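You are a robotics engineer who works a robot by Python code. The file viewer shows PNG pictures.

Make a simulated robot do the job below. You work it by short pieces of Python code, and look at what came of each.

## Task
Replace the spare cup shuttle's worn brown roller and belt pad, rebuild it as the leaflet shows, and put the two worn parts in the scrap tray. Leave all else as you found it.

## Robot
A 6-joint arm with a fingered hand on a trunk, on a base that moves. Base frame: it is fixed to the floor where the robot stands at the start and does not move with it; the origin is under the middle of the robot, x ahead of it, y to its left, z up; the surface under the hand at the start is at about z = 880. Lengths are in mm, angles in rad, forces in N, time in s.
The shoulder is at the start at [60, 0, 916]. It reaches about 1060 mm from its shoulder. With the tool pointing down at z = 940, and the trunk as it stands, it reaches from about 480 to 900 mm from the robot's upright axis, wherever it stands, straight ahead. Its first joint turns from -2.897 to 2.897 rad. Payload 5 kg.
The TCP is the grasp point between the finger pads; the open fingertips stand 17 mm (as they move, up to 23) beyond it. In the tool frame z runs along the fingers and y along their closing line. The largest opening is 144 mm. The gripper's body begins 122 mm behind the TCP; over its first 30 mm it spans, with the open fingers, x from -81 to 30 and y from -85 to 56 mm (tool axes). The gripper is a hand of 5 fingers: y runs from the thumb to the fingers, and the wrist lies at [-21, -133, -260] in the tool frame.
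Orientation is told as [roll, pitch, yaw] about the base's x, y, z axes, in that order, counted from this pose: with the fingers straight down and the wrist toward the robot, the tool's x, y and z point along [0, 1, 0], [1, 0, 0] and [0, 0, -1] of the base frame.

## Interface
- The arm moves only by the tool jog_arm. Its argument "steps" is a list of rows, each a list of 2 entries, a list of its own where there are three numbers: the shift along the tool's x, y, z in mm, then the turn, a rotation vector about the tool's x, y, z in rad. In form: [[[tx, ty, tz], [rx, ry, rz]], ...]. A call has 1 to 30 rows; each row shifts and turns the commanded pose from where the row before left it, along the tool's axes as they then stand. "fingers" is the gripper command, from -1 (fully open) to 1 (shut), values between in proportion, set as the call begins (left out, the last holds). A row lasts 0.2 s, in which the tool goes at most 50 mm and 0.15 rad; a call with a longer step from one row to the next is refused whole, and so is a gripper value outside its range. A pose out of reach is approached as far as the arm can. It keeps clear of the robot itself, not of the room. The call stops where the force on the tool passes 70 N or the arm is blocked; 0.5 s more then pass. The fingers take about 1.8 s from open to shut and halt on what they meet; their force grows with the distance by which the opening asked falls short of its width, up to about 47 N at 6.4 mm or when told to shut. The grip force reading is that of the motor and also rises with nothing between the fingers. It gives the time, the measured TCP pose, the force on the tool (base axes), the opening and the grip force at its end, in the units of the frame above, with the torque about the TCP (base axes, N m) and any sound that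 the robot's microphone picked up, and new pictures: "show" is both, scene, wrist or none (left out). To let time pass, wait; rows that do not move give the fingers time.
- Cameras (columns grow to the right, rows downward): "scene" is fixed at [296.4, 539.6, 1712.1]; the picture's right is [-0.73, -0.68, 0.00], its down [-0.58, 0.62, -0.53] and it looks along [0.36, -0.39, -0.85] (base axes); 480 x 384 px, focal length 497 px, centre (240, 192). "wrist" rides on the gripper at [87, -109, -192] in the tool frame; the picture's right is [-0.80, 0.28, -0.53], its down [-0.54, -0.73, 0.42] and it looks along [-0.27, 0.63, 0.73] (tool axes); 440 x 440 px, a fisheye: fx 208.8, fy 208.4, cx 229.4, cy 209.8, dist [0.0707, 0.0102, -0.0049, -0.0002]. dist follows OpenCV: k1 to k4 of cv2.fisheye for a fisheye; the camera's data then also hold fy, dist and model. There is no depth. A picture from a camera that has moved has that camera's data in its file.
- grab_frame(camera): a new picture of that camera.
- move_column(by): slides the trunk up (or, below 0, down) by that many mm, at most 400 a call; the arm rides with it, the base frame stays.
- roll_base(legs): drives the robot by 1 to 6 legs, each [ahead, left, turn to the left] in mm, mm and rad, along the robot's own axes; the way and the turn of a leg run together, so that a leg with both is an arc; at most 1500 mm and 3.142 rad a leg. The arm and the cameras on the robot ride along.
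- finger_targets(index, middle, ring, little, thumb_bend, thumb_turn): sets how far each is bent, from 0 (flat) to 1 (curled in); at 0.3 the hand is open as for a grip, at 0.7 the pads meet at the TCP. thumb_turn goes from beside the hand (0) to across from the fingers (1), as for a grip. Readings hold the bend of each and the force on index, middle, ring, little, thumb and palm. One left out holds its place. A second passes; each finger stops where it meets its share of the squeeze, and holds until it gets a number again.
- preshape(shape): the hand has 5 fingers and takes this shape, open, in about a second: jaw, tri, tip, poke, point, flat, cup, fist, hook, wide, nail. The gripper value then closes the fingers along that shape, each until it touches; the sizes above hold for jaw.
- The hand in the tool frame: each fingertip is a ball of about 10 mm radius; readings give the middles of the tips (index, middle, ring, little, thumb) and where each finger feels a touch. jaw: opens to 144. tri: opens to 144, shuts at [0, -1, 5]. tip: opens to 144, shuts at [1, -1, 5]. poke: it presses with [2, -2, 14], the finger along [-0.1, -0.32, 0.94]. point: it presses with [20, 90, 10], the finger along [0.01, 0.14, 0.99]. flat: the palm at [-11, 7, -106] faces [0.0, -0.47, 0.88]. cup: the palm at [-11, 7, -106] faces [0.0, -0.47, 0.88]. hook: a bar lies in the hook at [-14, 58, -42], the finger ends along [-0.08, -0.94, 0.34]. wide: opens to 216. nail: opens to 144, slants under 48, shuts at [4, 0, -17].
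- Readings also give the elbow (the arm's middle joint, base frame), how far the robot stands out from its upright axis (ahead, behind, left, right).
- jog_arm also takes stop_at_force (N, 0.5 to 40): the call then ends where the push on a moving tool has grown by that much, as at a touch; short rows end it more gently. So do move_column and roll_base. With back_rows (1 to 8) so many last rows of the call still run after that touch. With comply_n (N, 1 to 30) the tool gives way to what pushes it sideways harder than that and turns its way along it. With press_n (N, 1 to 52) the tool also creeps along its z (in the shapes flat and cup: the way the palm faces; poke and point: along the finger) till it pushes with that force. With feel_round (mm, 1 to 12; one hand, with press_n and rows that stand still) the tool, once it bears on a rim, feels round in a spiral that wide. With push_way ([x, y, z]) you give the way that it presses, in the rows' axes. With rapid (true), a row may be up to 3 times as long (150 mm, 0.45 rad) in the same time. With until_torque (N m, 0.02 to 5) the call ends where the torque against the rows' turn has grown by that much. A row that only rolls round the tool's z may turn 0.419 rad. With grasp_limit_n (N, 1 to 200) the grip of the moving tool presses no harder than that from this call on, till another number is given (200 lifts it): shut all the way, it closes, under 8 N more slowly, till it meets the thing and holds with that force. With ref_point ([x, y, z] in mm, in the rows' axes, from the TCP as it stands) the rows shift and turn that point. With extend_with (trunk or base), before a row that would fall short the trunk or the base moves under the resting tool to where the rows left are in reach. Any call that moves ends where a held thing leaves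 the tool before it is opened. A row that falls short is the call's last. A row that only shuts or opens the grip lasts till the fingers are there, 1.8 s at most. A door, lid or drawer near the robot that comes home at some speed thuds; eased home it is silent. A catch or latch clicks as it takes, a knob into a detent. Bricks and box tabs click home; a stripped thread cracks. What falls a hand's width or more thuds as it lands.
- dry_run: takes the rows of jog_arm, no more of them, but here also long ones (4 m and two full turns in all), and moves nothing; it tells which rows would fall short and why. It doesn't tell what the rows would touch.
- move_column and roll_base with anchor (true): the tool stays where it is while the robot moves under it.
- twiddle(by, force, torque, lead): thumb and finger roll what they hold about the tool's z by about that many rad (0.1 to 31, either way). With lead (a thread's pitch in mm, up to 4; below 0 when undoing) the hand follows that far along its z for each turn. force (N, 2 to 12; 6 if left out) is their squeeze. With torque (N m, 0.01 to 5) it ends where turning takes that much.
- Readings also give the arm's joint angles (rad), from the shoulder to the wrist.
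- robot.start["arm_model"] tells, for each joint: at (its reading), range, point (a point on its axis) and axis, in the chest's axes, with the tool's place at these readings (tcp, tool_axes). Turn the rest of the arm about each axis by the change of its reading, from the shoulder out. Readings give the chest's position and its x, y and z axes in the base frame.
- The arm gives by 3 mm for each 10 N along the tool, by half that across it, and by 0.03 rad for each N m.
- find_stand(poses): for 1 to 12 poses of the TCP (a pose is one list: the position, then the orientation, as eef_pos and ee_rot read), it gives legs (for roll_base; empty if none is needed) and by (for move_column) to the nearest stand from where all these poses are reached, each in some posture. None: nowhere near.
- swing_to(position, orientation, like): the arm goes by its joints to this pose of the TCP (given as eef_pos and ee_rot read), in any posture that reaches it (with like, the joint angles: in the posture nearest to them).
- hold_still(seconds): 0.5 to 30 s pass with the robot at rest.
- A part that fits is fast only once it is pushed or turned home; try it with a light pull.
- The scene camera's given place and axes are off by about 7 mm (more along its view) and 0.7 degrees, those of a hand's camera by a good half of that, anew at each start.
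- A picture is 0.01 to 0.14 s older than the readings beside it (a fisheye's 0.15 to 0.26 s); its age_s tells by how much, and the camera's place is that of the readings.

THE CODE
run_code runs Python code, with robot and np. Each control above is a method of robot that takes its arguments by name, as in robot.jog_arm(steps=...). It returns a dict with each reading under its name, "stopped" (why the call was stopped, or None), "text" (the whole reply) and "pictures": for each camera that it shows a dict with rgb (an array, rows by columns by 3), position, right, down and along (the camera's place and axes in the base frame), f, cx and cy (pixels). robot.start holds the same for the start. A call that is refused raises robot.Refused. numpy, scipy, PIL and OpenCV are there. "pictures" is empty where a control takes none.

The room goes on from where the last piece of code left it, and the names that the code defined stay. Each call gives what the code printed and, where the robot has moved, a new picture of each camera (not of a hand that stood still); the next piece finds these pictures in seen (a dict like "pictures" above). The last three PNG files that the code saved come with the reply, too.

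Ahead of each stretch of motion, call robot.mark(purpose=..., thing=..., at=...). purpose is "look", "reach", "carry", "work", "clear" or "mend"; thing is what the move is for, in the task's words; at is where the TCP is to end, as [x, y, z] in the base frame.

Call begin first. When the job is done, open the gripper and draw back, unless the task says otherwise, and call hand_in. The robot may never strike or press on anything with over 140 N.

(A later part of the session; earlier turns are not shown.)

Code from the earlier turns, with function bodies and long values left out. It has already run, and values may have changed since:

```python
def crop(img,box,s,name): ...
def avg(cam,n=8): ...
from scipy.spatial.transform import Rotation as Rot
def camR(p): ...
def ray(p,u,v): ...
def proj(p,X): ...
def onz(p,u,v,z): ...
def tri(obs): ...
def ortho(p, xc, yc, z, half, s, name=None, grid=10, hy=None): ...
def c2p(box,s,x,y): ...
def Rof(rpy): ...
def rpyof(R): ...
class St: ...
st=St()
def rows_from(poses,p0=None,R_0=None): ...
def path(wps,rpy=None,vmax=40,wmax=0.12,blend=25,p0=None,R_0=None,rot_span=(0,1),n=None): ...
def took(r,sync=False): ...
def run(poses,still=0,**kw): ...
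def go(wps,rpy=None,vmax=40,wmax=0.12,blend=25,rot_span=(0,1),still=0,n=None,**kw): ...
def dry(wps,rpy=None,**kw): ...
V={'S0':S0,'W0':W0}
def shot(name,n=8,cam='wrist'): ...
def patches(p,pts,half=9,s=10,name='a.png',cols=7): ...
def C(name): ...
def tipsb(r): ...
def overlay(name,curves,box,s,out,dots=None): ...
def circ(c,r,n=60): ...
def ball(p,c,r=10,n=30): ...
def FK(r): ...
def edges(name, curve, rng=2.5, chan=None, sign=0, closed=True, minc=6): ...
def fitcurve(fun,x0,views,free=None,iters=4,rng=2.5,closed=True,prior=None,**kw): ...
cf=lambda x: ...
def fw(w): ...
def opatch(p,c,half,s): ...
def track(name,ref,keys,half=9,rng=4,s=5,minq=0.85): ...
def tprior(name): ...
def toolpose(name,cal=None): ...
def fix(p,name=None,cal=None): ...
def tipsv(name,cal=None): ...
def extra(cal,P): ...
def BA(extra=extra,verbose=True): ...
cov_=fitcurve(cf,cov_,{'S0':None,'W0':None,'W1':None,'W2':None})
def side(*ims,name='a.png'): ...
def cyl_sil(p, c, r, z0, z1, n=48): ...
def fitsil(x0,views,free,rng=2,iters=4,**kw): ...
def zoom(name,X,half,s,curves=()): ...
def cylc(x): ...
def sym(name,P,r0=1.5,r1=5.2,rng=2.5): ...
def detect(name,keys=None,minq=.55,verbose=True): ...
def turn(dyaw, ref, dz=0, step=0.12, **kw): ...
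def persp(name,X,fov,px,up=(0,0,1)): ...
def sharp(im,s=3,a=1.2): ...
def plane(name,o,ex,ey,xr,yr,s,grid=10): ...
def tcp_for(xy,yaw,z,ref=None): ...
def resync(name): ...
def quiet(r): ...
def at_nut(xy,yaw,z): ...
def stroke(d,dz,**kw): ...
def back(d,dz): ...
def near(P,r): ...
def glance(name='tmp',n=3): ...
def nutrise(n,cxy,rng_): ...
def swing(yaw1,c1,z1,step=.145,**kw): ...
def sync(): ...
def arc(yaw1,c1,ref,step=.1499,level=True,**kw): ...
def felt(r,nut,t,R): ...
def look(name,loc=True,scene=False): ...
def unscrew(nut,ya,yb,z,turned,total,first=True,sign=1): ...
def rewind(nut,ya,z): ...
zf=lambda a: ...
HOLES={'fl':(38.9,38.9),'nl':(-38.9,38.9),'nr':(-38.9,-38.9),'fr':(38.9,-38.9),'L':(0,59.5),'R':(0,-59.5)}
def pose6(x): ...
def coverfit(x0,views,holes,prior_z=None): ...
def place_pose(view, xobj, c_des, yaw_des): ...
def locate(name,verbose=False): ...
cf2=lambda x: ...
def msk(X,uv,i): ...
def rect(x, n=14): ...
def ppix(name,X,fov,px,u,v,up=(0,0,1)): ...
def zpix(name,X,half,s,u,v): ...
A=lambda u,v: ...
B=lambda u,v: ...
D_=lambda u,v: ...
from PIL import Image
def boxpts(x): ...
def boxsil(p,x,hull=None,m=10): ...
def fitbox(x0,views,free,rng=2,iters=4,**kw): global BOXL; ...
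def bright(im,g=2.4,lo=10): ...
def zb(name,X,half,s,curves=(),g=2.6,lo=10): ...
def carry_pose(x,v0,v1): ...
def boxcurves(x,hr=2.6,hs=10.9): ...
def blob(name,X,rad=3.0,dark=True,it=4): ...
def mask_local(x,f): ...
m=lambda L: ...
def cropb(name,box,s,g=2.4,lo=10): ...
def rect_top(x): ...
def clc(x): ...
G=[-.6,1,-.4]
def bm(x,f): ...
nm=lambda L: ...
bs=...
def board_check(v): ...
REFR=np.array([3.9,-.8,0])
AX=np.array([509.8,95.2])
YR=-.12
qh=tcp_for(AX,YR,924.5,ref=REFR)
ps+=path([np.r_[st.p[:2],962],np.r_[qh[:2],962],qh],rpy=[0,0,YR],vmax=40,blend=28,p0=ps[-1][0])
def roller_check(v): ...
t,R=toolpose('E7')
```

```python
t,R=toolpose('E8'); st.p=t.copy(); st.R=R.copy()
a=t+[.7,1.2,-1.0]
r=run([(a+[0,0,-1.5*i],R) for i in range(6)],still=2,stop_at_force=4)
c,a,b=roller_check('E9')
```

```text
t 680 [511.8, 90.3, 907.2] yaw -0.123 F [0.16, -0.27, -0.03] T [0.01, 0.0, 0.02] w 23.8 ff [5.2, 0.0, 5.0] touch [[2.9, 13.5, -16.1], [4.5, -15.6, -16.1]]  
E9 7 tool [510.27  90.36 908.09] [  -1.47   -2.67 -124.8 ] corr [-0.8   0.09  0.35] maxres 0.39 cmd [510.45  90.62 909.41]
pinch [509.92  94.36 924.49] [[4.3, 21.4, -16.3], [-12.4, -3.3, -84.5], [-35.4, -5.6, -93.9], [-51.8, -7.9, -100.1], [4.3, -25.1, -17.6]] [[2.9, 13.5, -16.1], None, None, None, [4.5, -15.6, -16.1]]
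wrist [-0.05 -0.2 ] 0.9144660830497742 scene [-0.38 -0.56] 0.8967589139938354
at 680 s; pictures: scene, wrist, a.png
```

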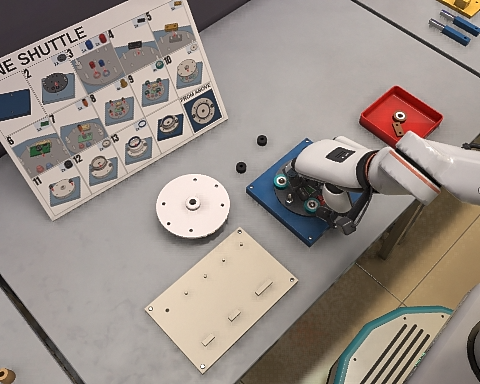

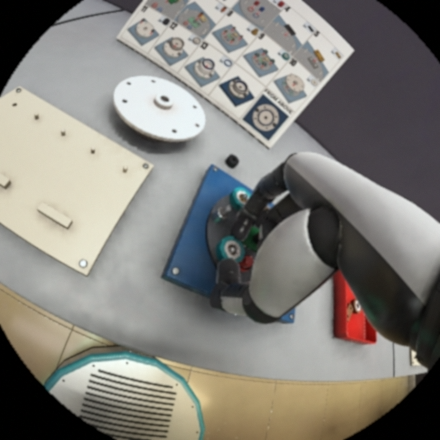

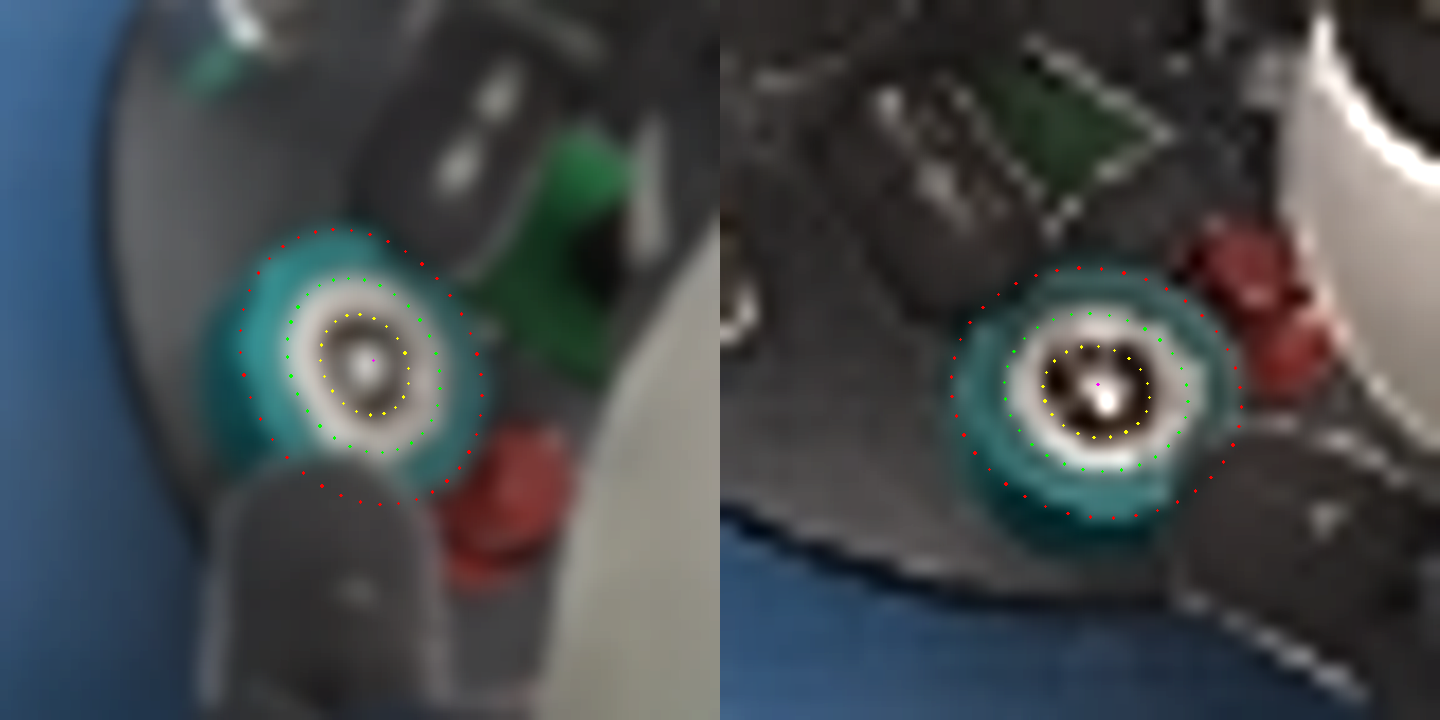

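```python
t,R=toolpose('E9'); st.p=t.copy(); st.R=R.copy()
a=t+[0,.3,0]
r=run([(a+[0,0,-1.4*i],R) for i in range(1,6)],still=2,stop_at_force=3)
c,a,b=roller_check('F1')
```

```text
t 682 [510.5, 90.3, 902.4] yaw -0.123 F [0.27, -0.27, 1.95] T [0.05, 0.02, 0.01] w 23.9 ff [5.9, 0.0, 6.0] touch [[3.5, 13.0, -16.1], [4.9, -15.7, -16.5]]  
F1 7 tool [511.12  90.17 902.96] [  -1.41   -2.12 -124.36] corr [0.52 0.41 0.62] maxres 0.36 cmd [510.27  90.66 901.09]
pinch [510.78  94.16 919.35] [[4.3, 21.4, -16.3], [-12.4, -3.3, -84.5], [-35.4, -5.6, -93.9], [-51.8, -7.9, -100.1], [4.3, -25.1, -17.6]] [[3.5, 13.0, -16.1], None, None, None, [4.9, -15.7, -16.5]]
wrist [ 0.83 -0.52] 0.7298974394798279 scene [ 0.24 -0.98] 0.6704627275466919
at 682 s; pictures: scene, wrist, a.png
```

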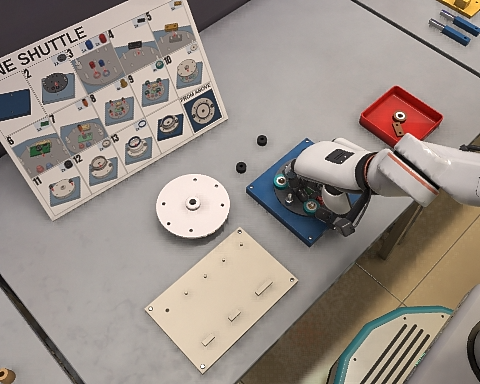

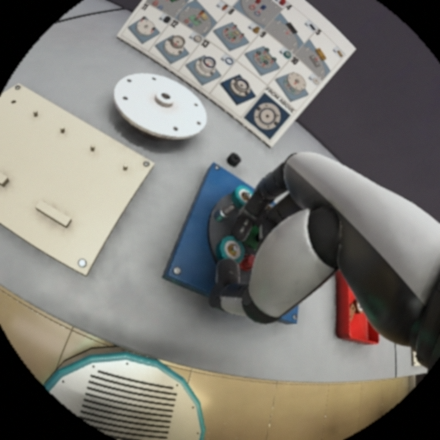

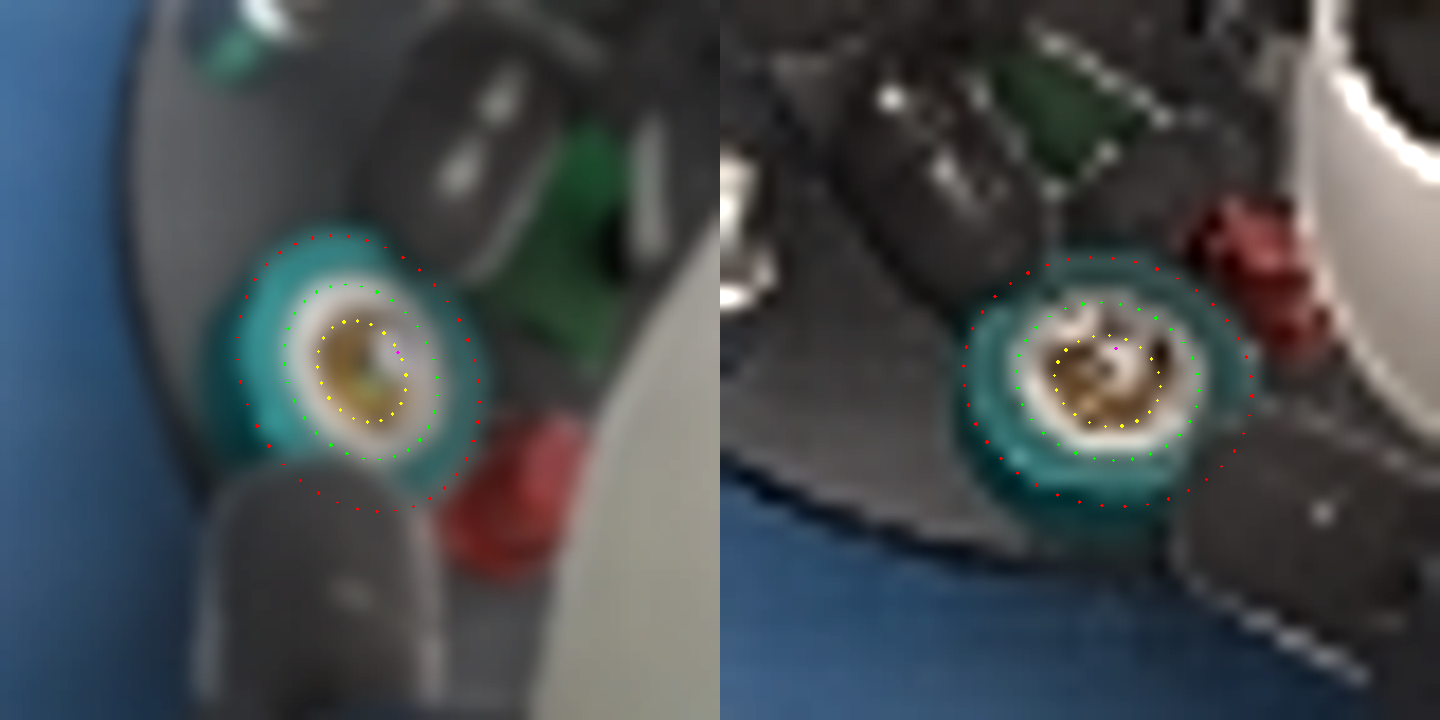

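```python
print(HOLES, cov_)
allh=['fl','nl','nr','fr','L','R']
vs=['D1','D2','SE3','C8','E2','B8']
cvx=coverfit([675,242.3,916,0,0,-.064],vs,{v:allh for v in vs})
c,R=pose6(cvx)
cv=[c+circ([0,0,0],69.42,90)@R.T,np.array([c+R@np.r_[HOLES[k],0] for k in allh])]
side(zoom('D2',c,85,4,cv),zoom('SE3',c,45,7.5,cv))
for v in ['X2','X3','X4','X5','X6','X7','X8','Y1']:
    t,Rr=toolpose(v); rr=V[v]['r']; print(v,t,rpyof(Rr).round(3),rr['gripper_width'],rr['fingertips'][0],rr['fingertips'][1],rr['fingertips'][4],[q for q in rr.get('touch',[]) if q],rr['finger forces'])
```

```text
{'fl': (38.9, 38.9), 'nl': (-38.9, 38.9), 'nr': (-38.9, -38.9), 'fr': (38.9, -38.9), 'L': (0, 59.5), 'R': (0, -59.5)} [546.69  53.19 925.43  69.42]
cover [676.24 242.39 916.17] [  1.11   5.68 -60.31] holes 36 0.8 mad 0.2
X2 [547.16  52.59 967.01] [-0.   -0.   -0.05] 143.0 [11.7, 79.2, 5.9] [-13.2, 82.2, 6.5] [-0.2, -82.8, 2.4] [] [0.0, 0.0, 0.0, 0.0, 0.0, 0.0]
X3 [547.34  53.34 927.27] [-0.   -0.   -0.05] 132.8 [11.9, 77.1, 6.4] [-13.3, 74.3, 5.0] [0.5, -81.0, 1.9] [[11.5, 65.7, 2.1], [-10.9, 65.5, 5.0], [0.9, -71.3, -0.4]] [2.2, 2.1, 0.0, 0.0, 4.0, 0.1]
X4 [546.65  53.33 927.31] [-0.   -0.   -0.05] 132.9 [11.9, 77.1, 6.4] [-13.7, 74.7, 4.6] [0.2, -77.5, 3.6] [[11.7, 67.2, 1.0], [-13.0, 66.8, 5.2], [0.8, -68.8, 0.7]] [9.4, 10.7, 0.0, 0.0, 21.2, 0.0]
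X5 [546.91  54.38 954.52] [-0.   -0.   -0.05] 133.4 [11.4, 75.9, 6.1] [-12.8, 75.4, 6.5] [1.5, -78.1, 4.3] [[11.0, 67.8, 3.9], [-12.4, 67.0, 5.7], [0.6, -69.4, 0.6]] [9.9, 10.4, 0.1, 0.1, 20.1, 0.0]
X6 [678.62 242.57 918.66] [ 0.07 -0.02 -0.05] 133.4 [13.0, 76.2, 6.4] [-13.1, 73.3, 4.9] [0.6, -77.8, 3.6] [[10.5, 67.4, 3.7], [-11.8, 66.8, 5.7], [-0.1, -69.7, 1.4]] [9.5, 10.1, 0.0, 0.1, 19.6, 0.0]
X7 [678.82 241.87 918.84] [ 0.07 -0.03 -0.05] 134.1 [12.6, 77.4, 5.9] [-13.4, 79.5, 5.9] [-0.7, -82.8, 1.4] [] [0.1, 0.0, 0.0, 0.1, 0.3, 0.0]
X8 [677.06 241.47 918.64] [ 0.07 -0.03 -0.05] 136.4 [11.7, 80.5, 5.1] [-13.7, 82.1, 6.1] [-0.7, -82.8, 1.4] [] [0.0, 0.0, 0.0, 0.1, 0.0, 0.0]
Y1 [509.99  91.65 950.52] [ 0.01 -0.   -0.25] 39.1 [3.0, 29.0, -15.9] [-11.7, -4.4, -68.2] [3.2, -29.9, -18.5] [] [0.0, 0.0, 0.0, 0.0, 0.0, 0.0]
at 682 s; pictures: a.png
```

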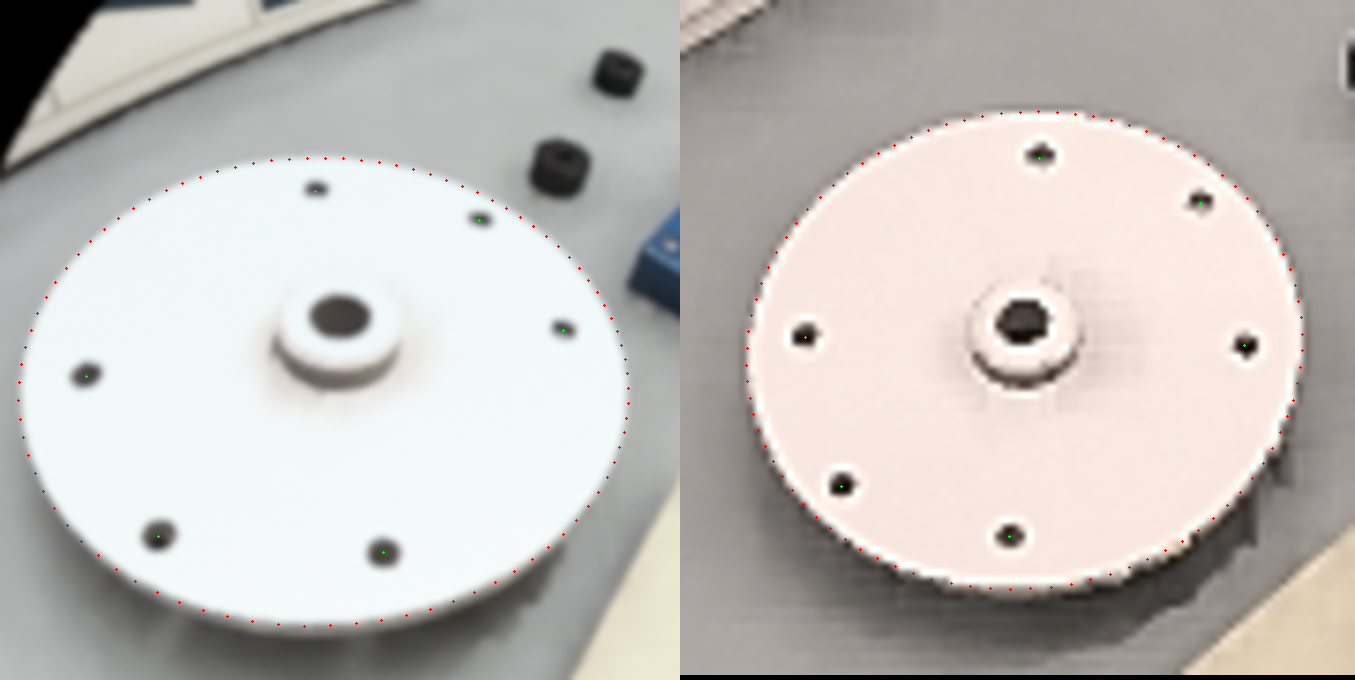

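```python
def rel(v,x):
    t,R=toolpose(v); c,Ro=pose6(x); R0=Rof([0,0,0]); Rh=R@R0.T
    return R.T@(c-t), Rot.from_matrix(Rh.T@Ro).as_euler('xyz')
lh=['fl','nl','L']
f4=coverfit([546.6,53.4,925.7,0,0,-.055],['X4'],{'X4':lh}); print(rel('X4',f4))
f5=coverfit([546.6,54.4,952,-.05,.02,-.055],['X5','SX5'],{'X5':lh,'SX5':lh}); print(rel('X5',f5))
f6=coverfit([676,242.4,916.2,0,0,-.06],['X6','SX6'],{'X6':lh,'SX6':lh}); print(rel('X6',f6))
print(rel('X8',cvx))
side(*[zoom(v,f[:3],110,2.7,[pose6(f)[0]+circ([0,0,0],69.42,90)@pose6(f)[1].T]) for v,f in [('X4',f4),('X5',f5),('X6',f6)]])
a=sharp(persp('X7',[810,240,940],1.0,1300),4,1.0); a.save('b.png')
```

```text
cover [543.92  55.11 931.47] [  0.66  43.06 -61.34] holes 3 0.85 mad 0.21
(array([ 1.62, -2.82, -4.16]), array([ 0.  ,  0.04, -0.01]))
cover [546.33  55.83 953.31] [-74.19  26.69 -74.47] holes 6 0.46 mad 0.29
(array([ 1.41, -0.66,  1.21]), array([-0.07,  0.03, -0.02]))
cover [677.51 243.48 916.44] [ 23.    -6.37 -67.92] holes 6 0.72 mad 0.21
(array([ 0.71, -1.21,  2.25]), array([-0.04,  0.02, -0.02]))
(array([ 0.71, -0.93,  2.5 ]), array([-0.07,  0.03, -0.01]))
at 682 s; pictures: a.png, b.png
```

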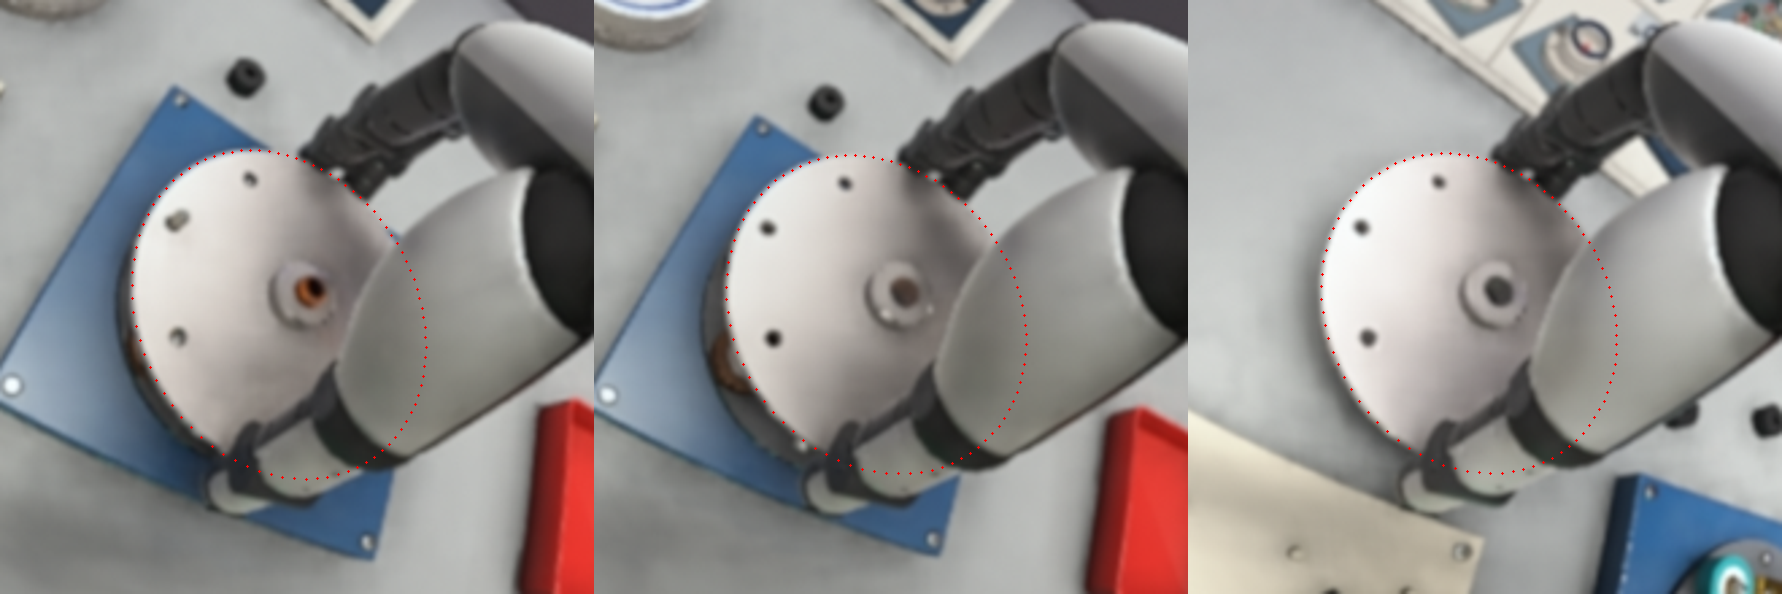

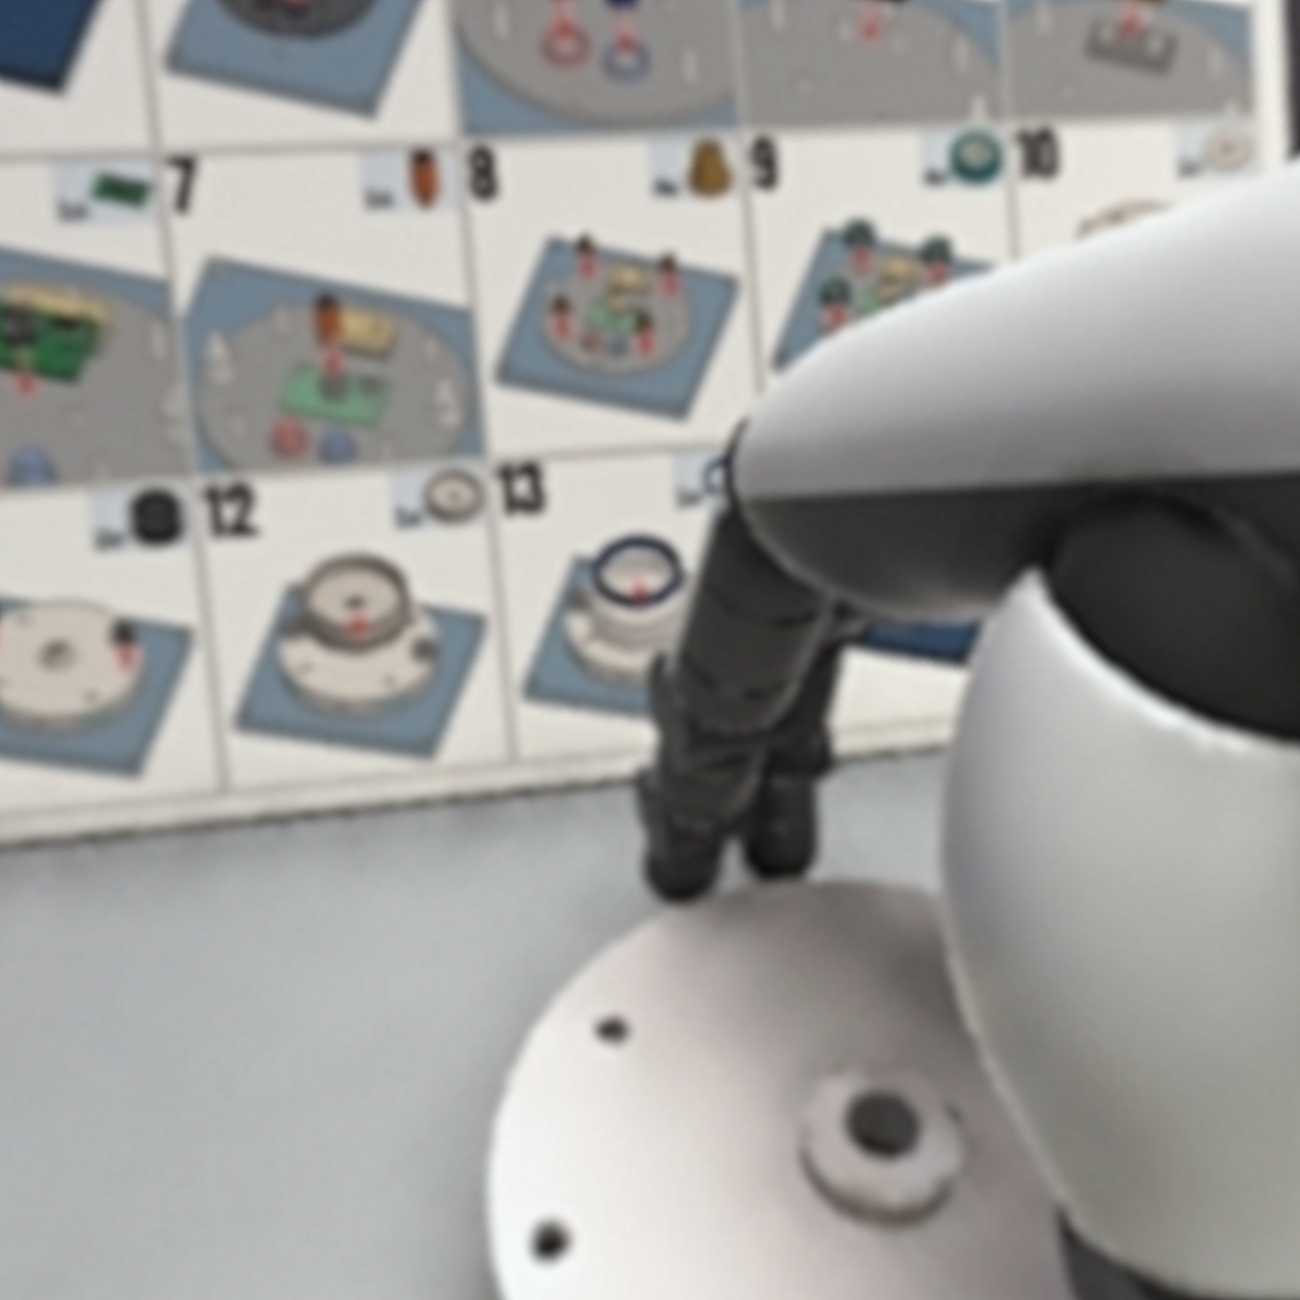

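```python
t,R=toolpose('F1'); st.p=t.copy(); st.R=R.copy()
robot.mark(purpose='clear',thing='new teal roller',at=list(map(float,t+[0,0,50])))
r=run([(t+[-.4,0,.8],R),(t+[-.4,0,1.2],R)],still=1,fingers=fw(37))
assert not any(r.get('touch') or [None]) or max(r['finger forces'])<1
RCV=Rof([.045,-.025,-.05]); REFCV=np.array([.7,-1.4,2.3]); qc=cvx[:3]-RCV@REFCV; print(qc)
robot.mark(purpose='reach',thing='cover',at=list(map(float,qc)))
r=go([np.r_[st.p[:2],962],np.r_[qc[:2],962]],rpy=RCV,vmax=36,blend=25,rot_span=(.3,.9))
r=took(robot.preshape(shape='tri'))
look('F2',scene=True); t,R=toolpose('F2'); print(t-qc, r['fingertips'])
side(Image.fromarray(V['F2']['rgb']).resize((800,800),Image.LANCZOS),zb('SF2',np.r_[546,53,915],42,9.5,g=1.3,lo=0))
```

```text
t 684 [510.2, 90.8, 902.5] yaw -0.123 F [-0.1, 0.5, -0.8] T [-0.01, -0.02, 0.01] w 37.2 ff [0.0, 0.0, 0.0] touch []  
[677.54 241.52 918.47]
t 687 [677.4, 241.0, 959.3] yaw -0.046 F [-0.9, -0.1, -0.7] T [-0.01, -0.01, 0.03] w 37.5 ff [0.0, 0.0, 0.0] touch []  
t 688 [677.4, 241.0, 958.9] yaw -0.046 F [-0.1, 0.5, -0.2] T [0.0, -0.02, 0.0] w 136.4 ff [0.0, 0.0, 0.0] touch []  
F2 4 tool [677.84 241.59 958.52] [ 45.62 -15.44 -46.9 ] corr [ 0.48 -0.11 -0.2 ] maxres 1.82 cmd [677.54 241.52 962.  ]
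[ 0.3   0.07 40.05] [[11.1, 78.6, 4.9], [-13.4, 76.0, 6.3], [-34.5, -9.4, -79.1], [-52.2, -12.2, -88.5], [-0.4, -80.3, 3.0]]
at 688 s; pictures: scene, wrist, a.png
```

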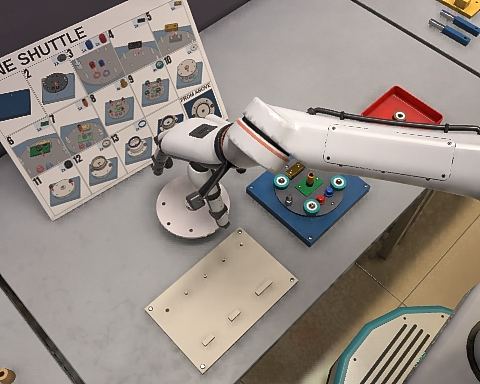

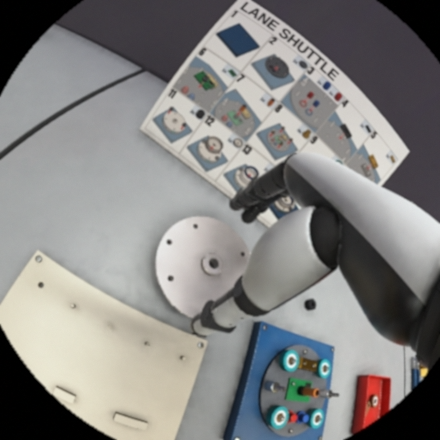

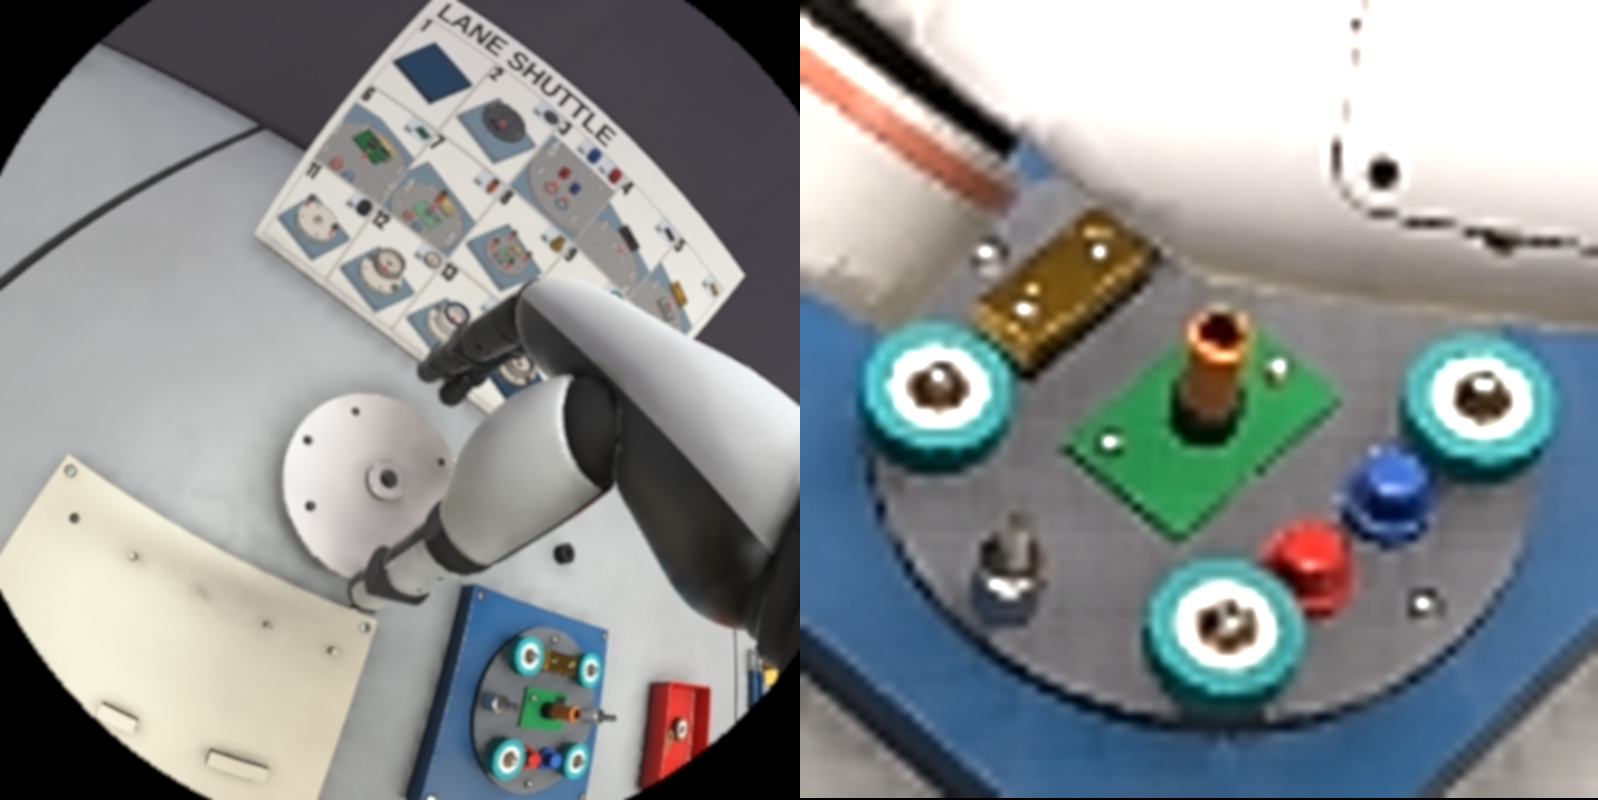

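```python
def tri_sym(P,views,r0,r1):
    o=[(C(v),*sym(v,np.array(P,float),r0,r1)[0]) for v in views]; X,e=tri(o); return X.round(2),np.abs(e).max().round(2)
for nm_,P,r0,r1 in [('plunger',[546.5,53.6,941.4],2,5.5),('nl',[509.8,95.2,920],6,12),('fl',[587.6,90.7,920],6,12),('nr',[505.5,17.2,920],6,12)]:
    print(nm_,tri_sym(P,['F2','SF2'],r0,r1))
for v in ['SY5','SE3','SE5','SF2']:
    print(v,sym(v,np.array([546.5,53.6,941.4]),2,5.5)[2])
    x=bs.copy(); x[2]=909.3; fitbox(x,{v:bm(x,lambda L:~((L[:,0]>10)&(L[:,1]<5))&~((L[:,1]<-20)&(L[:,0]>-6)))},[0,1,5],rng=1.5,chan=G,minc=3)
side(sharp(persp('F2',[546.5,53.6,918],.5,900),4,.8),sharp(persp('X6',[546.5,53.6,918],.55,900),4,.8))
side(*[zb(v,np.r_[546,53,920],20,14,g=1.3,lo=0) for v in ['SY5','SE3','SF2']],name='b.png')
```

```text
plunger (array([547.05,  53.34, 940.99]), np.float64(0.08))
nl (array([509.59,  94.44, 919.97]), np.float64(0.14))
fl (array([587.49,  89.99, 919.65]), np.float64(0.07))
nr (array([504.8 ,  16.96, 920.23]), np.float64(0.11))
SY5 [-0.31  1.  ]
box [545.54  53.74 909.3 ] [ 0.    0.   -0.06] [15.67 24.75  0.9 ] [72] mad 0.10
SE3 [-0.89  0.59]
box [545.46  53.96 909.3 ] [ 0.    0.   -0.06] [15.67 24.75  0.9 ] [72] mad 0.09
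SE5 [-0.9  0.6]
box [545.37  54.03 909.3 ] [ 0.    0.   -0.06] [15.67 24.75  0.9 ] [72] mad 0.10
SF2 [0.29 0.11]
box [546.23  53.35 909.3 ] [ 0.    0.   -0.06] [15.67 24.75  0.9 ] [71] mad 0.09
at 688 s; pictures: a.png, b.png
```

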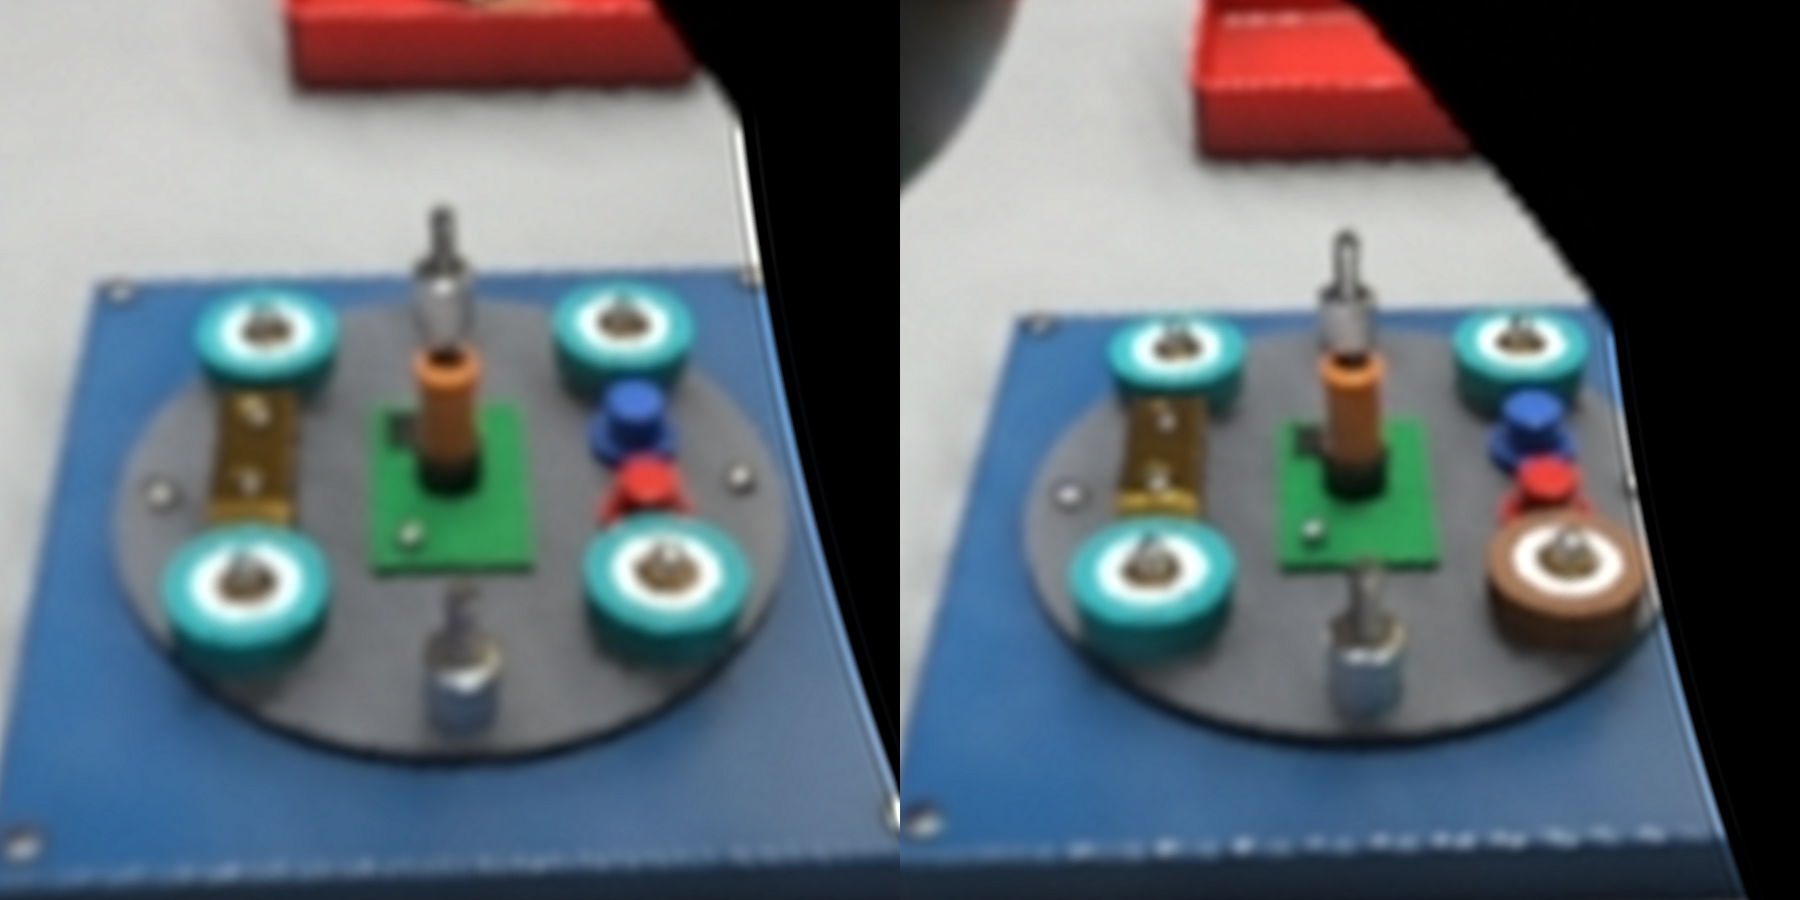

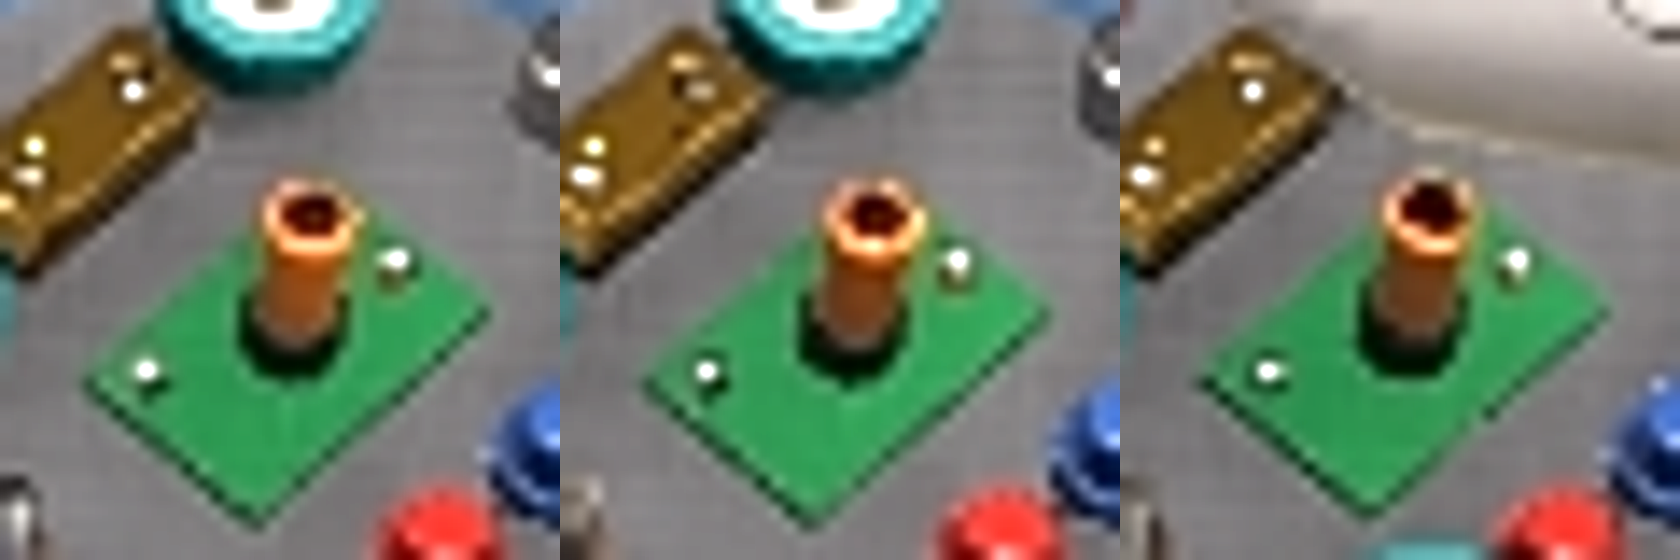

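```python
t,R=toolpose('F2'); st.p=t.copy(); st.R=R.copy()
r=go([qc+[0,0,18]],rpy=RCV,n=3,still=2,fingers=-1)
def cover_rel(v,x0=None,holes=('fl','nl','L'),scene=True):
    look(v,scene=scene); x0=cvx if x0 is None else x0
    x=coverfit(x0,[v]+(['S'+v] if scene else []),{v:list(holes),'S'+v:list(holes)}); print('rel',*rel(v,x)); print(st.r['fingertips'],st.r.get('touch'),st.r['finger forces']); return x
x=cover_rel('F3'); print('rel to known',*rel('F3',cvx))
tp=tipsv('F3'); print([round(np.linalg.norm(tp[i,:2]-cvx[:2])-79.4,1) for i in (0,1,4)],tp[[0,1,4],2])
c,R=pose6(cvx)
side(zoom('F3',c,110,3.6,[c+circ([0,0,0],69.42,90)@R.T]),zoom('SF3',c,60,6.6,[c+circ([0,0,0],69.42,90)@R.T]))
```

```text
t 689 [677.3, 242.8, 937.9] yaw -0.047 F [0.04, 0.23, -0.24] T [0.01, 0.01, -0.02] w 142.5 ff [0.0, 0.0, 0.0] touch []  
F3 4 tool [677.66 242.42 937.04] [ 44.93 -26.37 -48.5 ] corr [ 0.17 -0.75 -0.44] maxres 1.79 cmd [677.54 241.52 936.47]
cover [675.53 242.55 916.52] [ 20.88  -4.25 -66.82] holes 6 0.41 mad 0.17
rel [-0.89 -2.67 20.44] [-0.02  0.02 -0.02]
[[13.3, 82.1, 5.8], [-11.6, 82.2, 6.0], [-34.5, -9.4, -79.1], [-52.2, -12.2, -88.5], [0.0, -83.3, 3.8]] None [0.0, 0.0, 0.0, 0.0, 0.0, 0.0]
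rel to known [-1.04 -1.96 20.8 ] [-0.04  0.03 -0.01]
[np.float64(5.3), np.float64(5.1), np.float64(2.4)] [934.01 932.7  931.05]
at 689 s; pictures: scene, wrist, a.png
```

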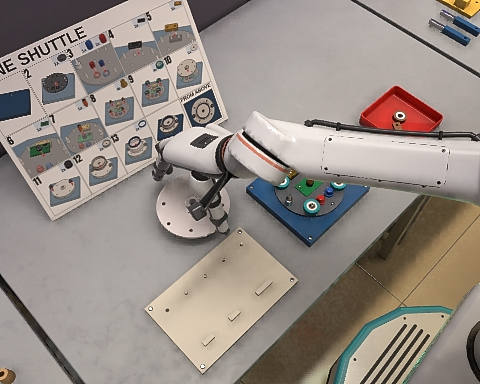

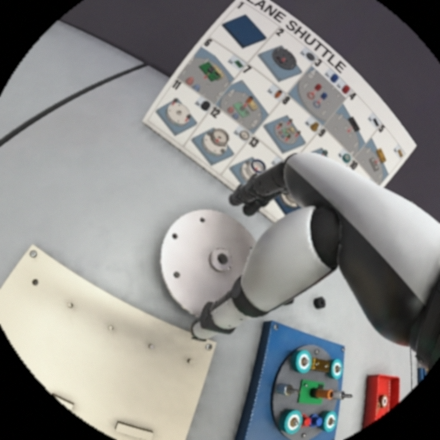

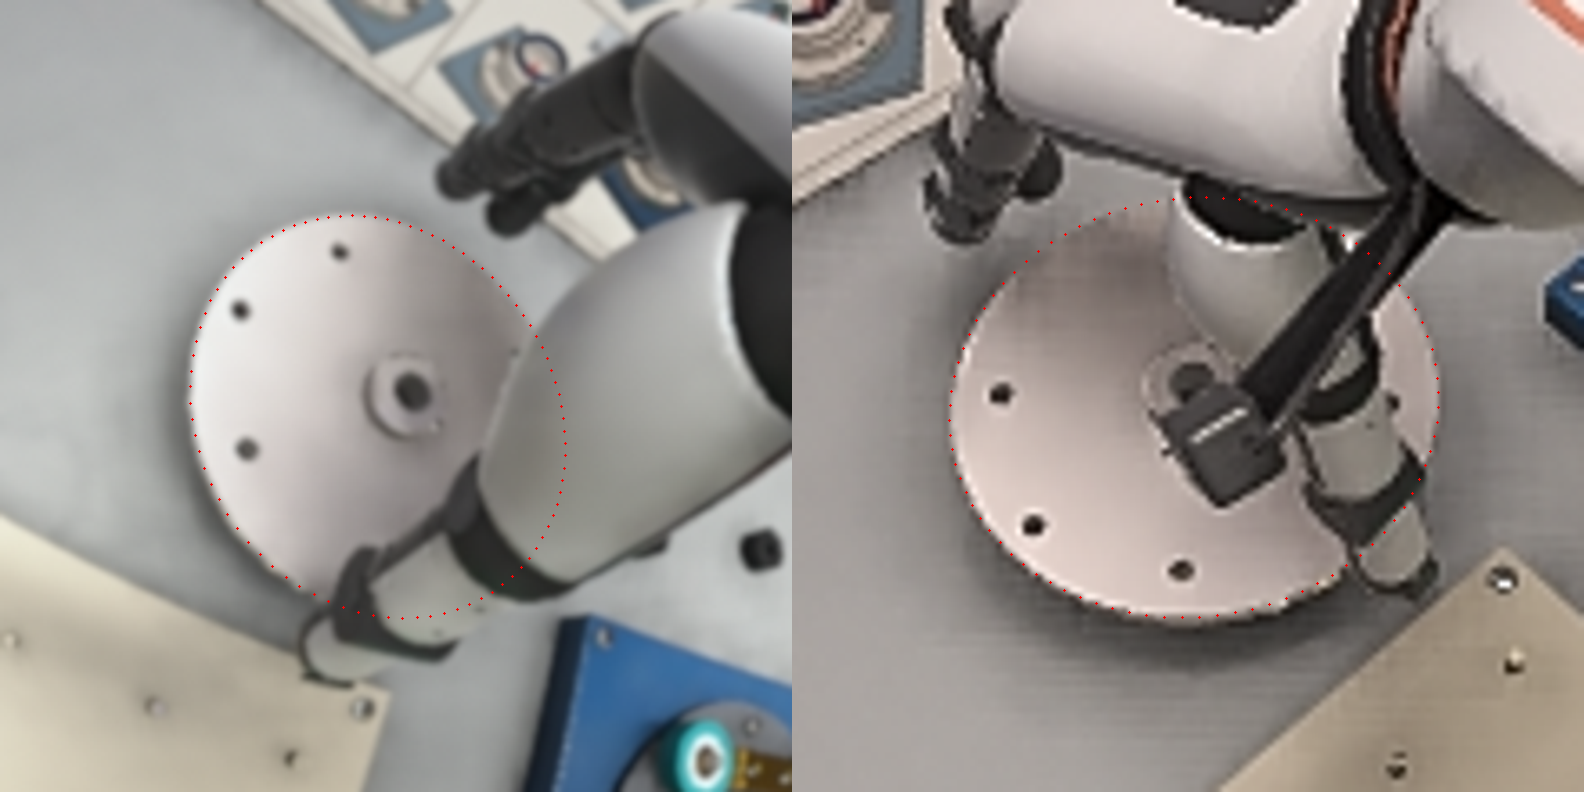

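```python
t,R=toolpose('F3'); st.p=t.copy(); st.R=R.copy()
a=t+[-1.3,-.6,0]; dz=qc[2]-t[2]
r=run([(a+[0,0,dz*s],RCV) for s in (.2,.45,.7,.9,1)],still=2,stop_at_force=3)
x=cover_rel('F4'); print('rel to known',*rel('F4',cvx))
tp=tipsv('F4'); print([round(np.linalg.norm(tp[i,:2]-cvx[:2])-79.4,1) for i in (0,1,4)],tp[[0,1,4],2])
c,R=pose6(cvx)
side(zoom('F4',c,110,3.6,[c+circ([0,0,0],69.42,90)@R.T]),zoom('SF4',c,60,6.6,[c+circ([0,0,0],69.42,90)@R.T]))
```

```text
t 690 [675.8, 239.5, 921.1] yaw -0.055 F [0.05, 0.21, -0.35] T [-0.01, 0.02, 0.01] w 142.5 ff [0.1, 0.0, 0.0] touch []  
F4 4 tool [676.1  240.97 920.26] [ 44.43 -26.97 -55.61] corr [0.15 0.27 0.08] maxres 0.31 cmd [676.36 241.82 918.47]
cover [675.97 242.34 916.16] [ 18.57  -7.28 -63.13] holes 6 0.52 mad 0.2
rel [ 1.17 -0.31  4.15] [-0.03  0.02 -0.01]
[[13.3, 82.1, 5.8], [-11.6, 82.2, 6.0], [-34.5, -9.4, -79.1], [-52.2, -12.2, -88.5], [0.0, -83.3, 3.8]] None [0.1, 0.0, 0.1, 0.1, 0.0, 0.0]
rel to known [ 1.24 -0.05  4.15] [-0.04  0.03 -0.01]
[np.float64(3.6), np.float64(3.9), np.float64(3.8)] [917.27 915.97 914.22]
at 690 s; pictures: scene, wrist, a.png
```

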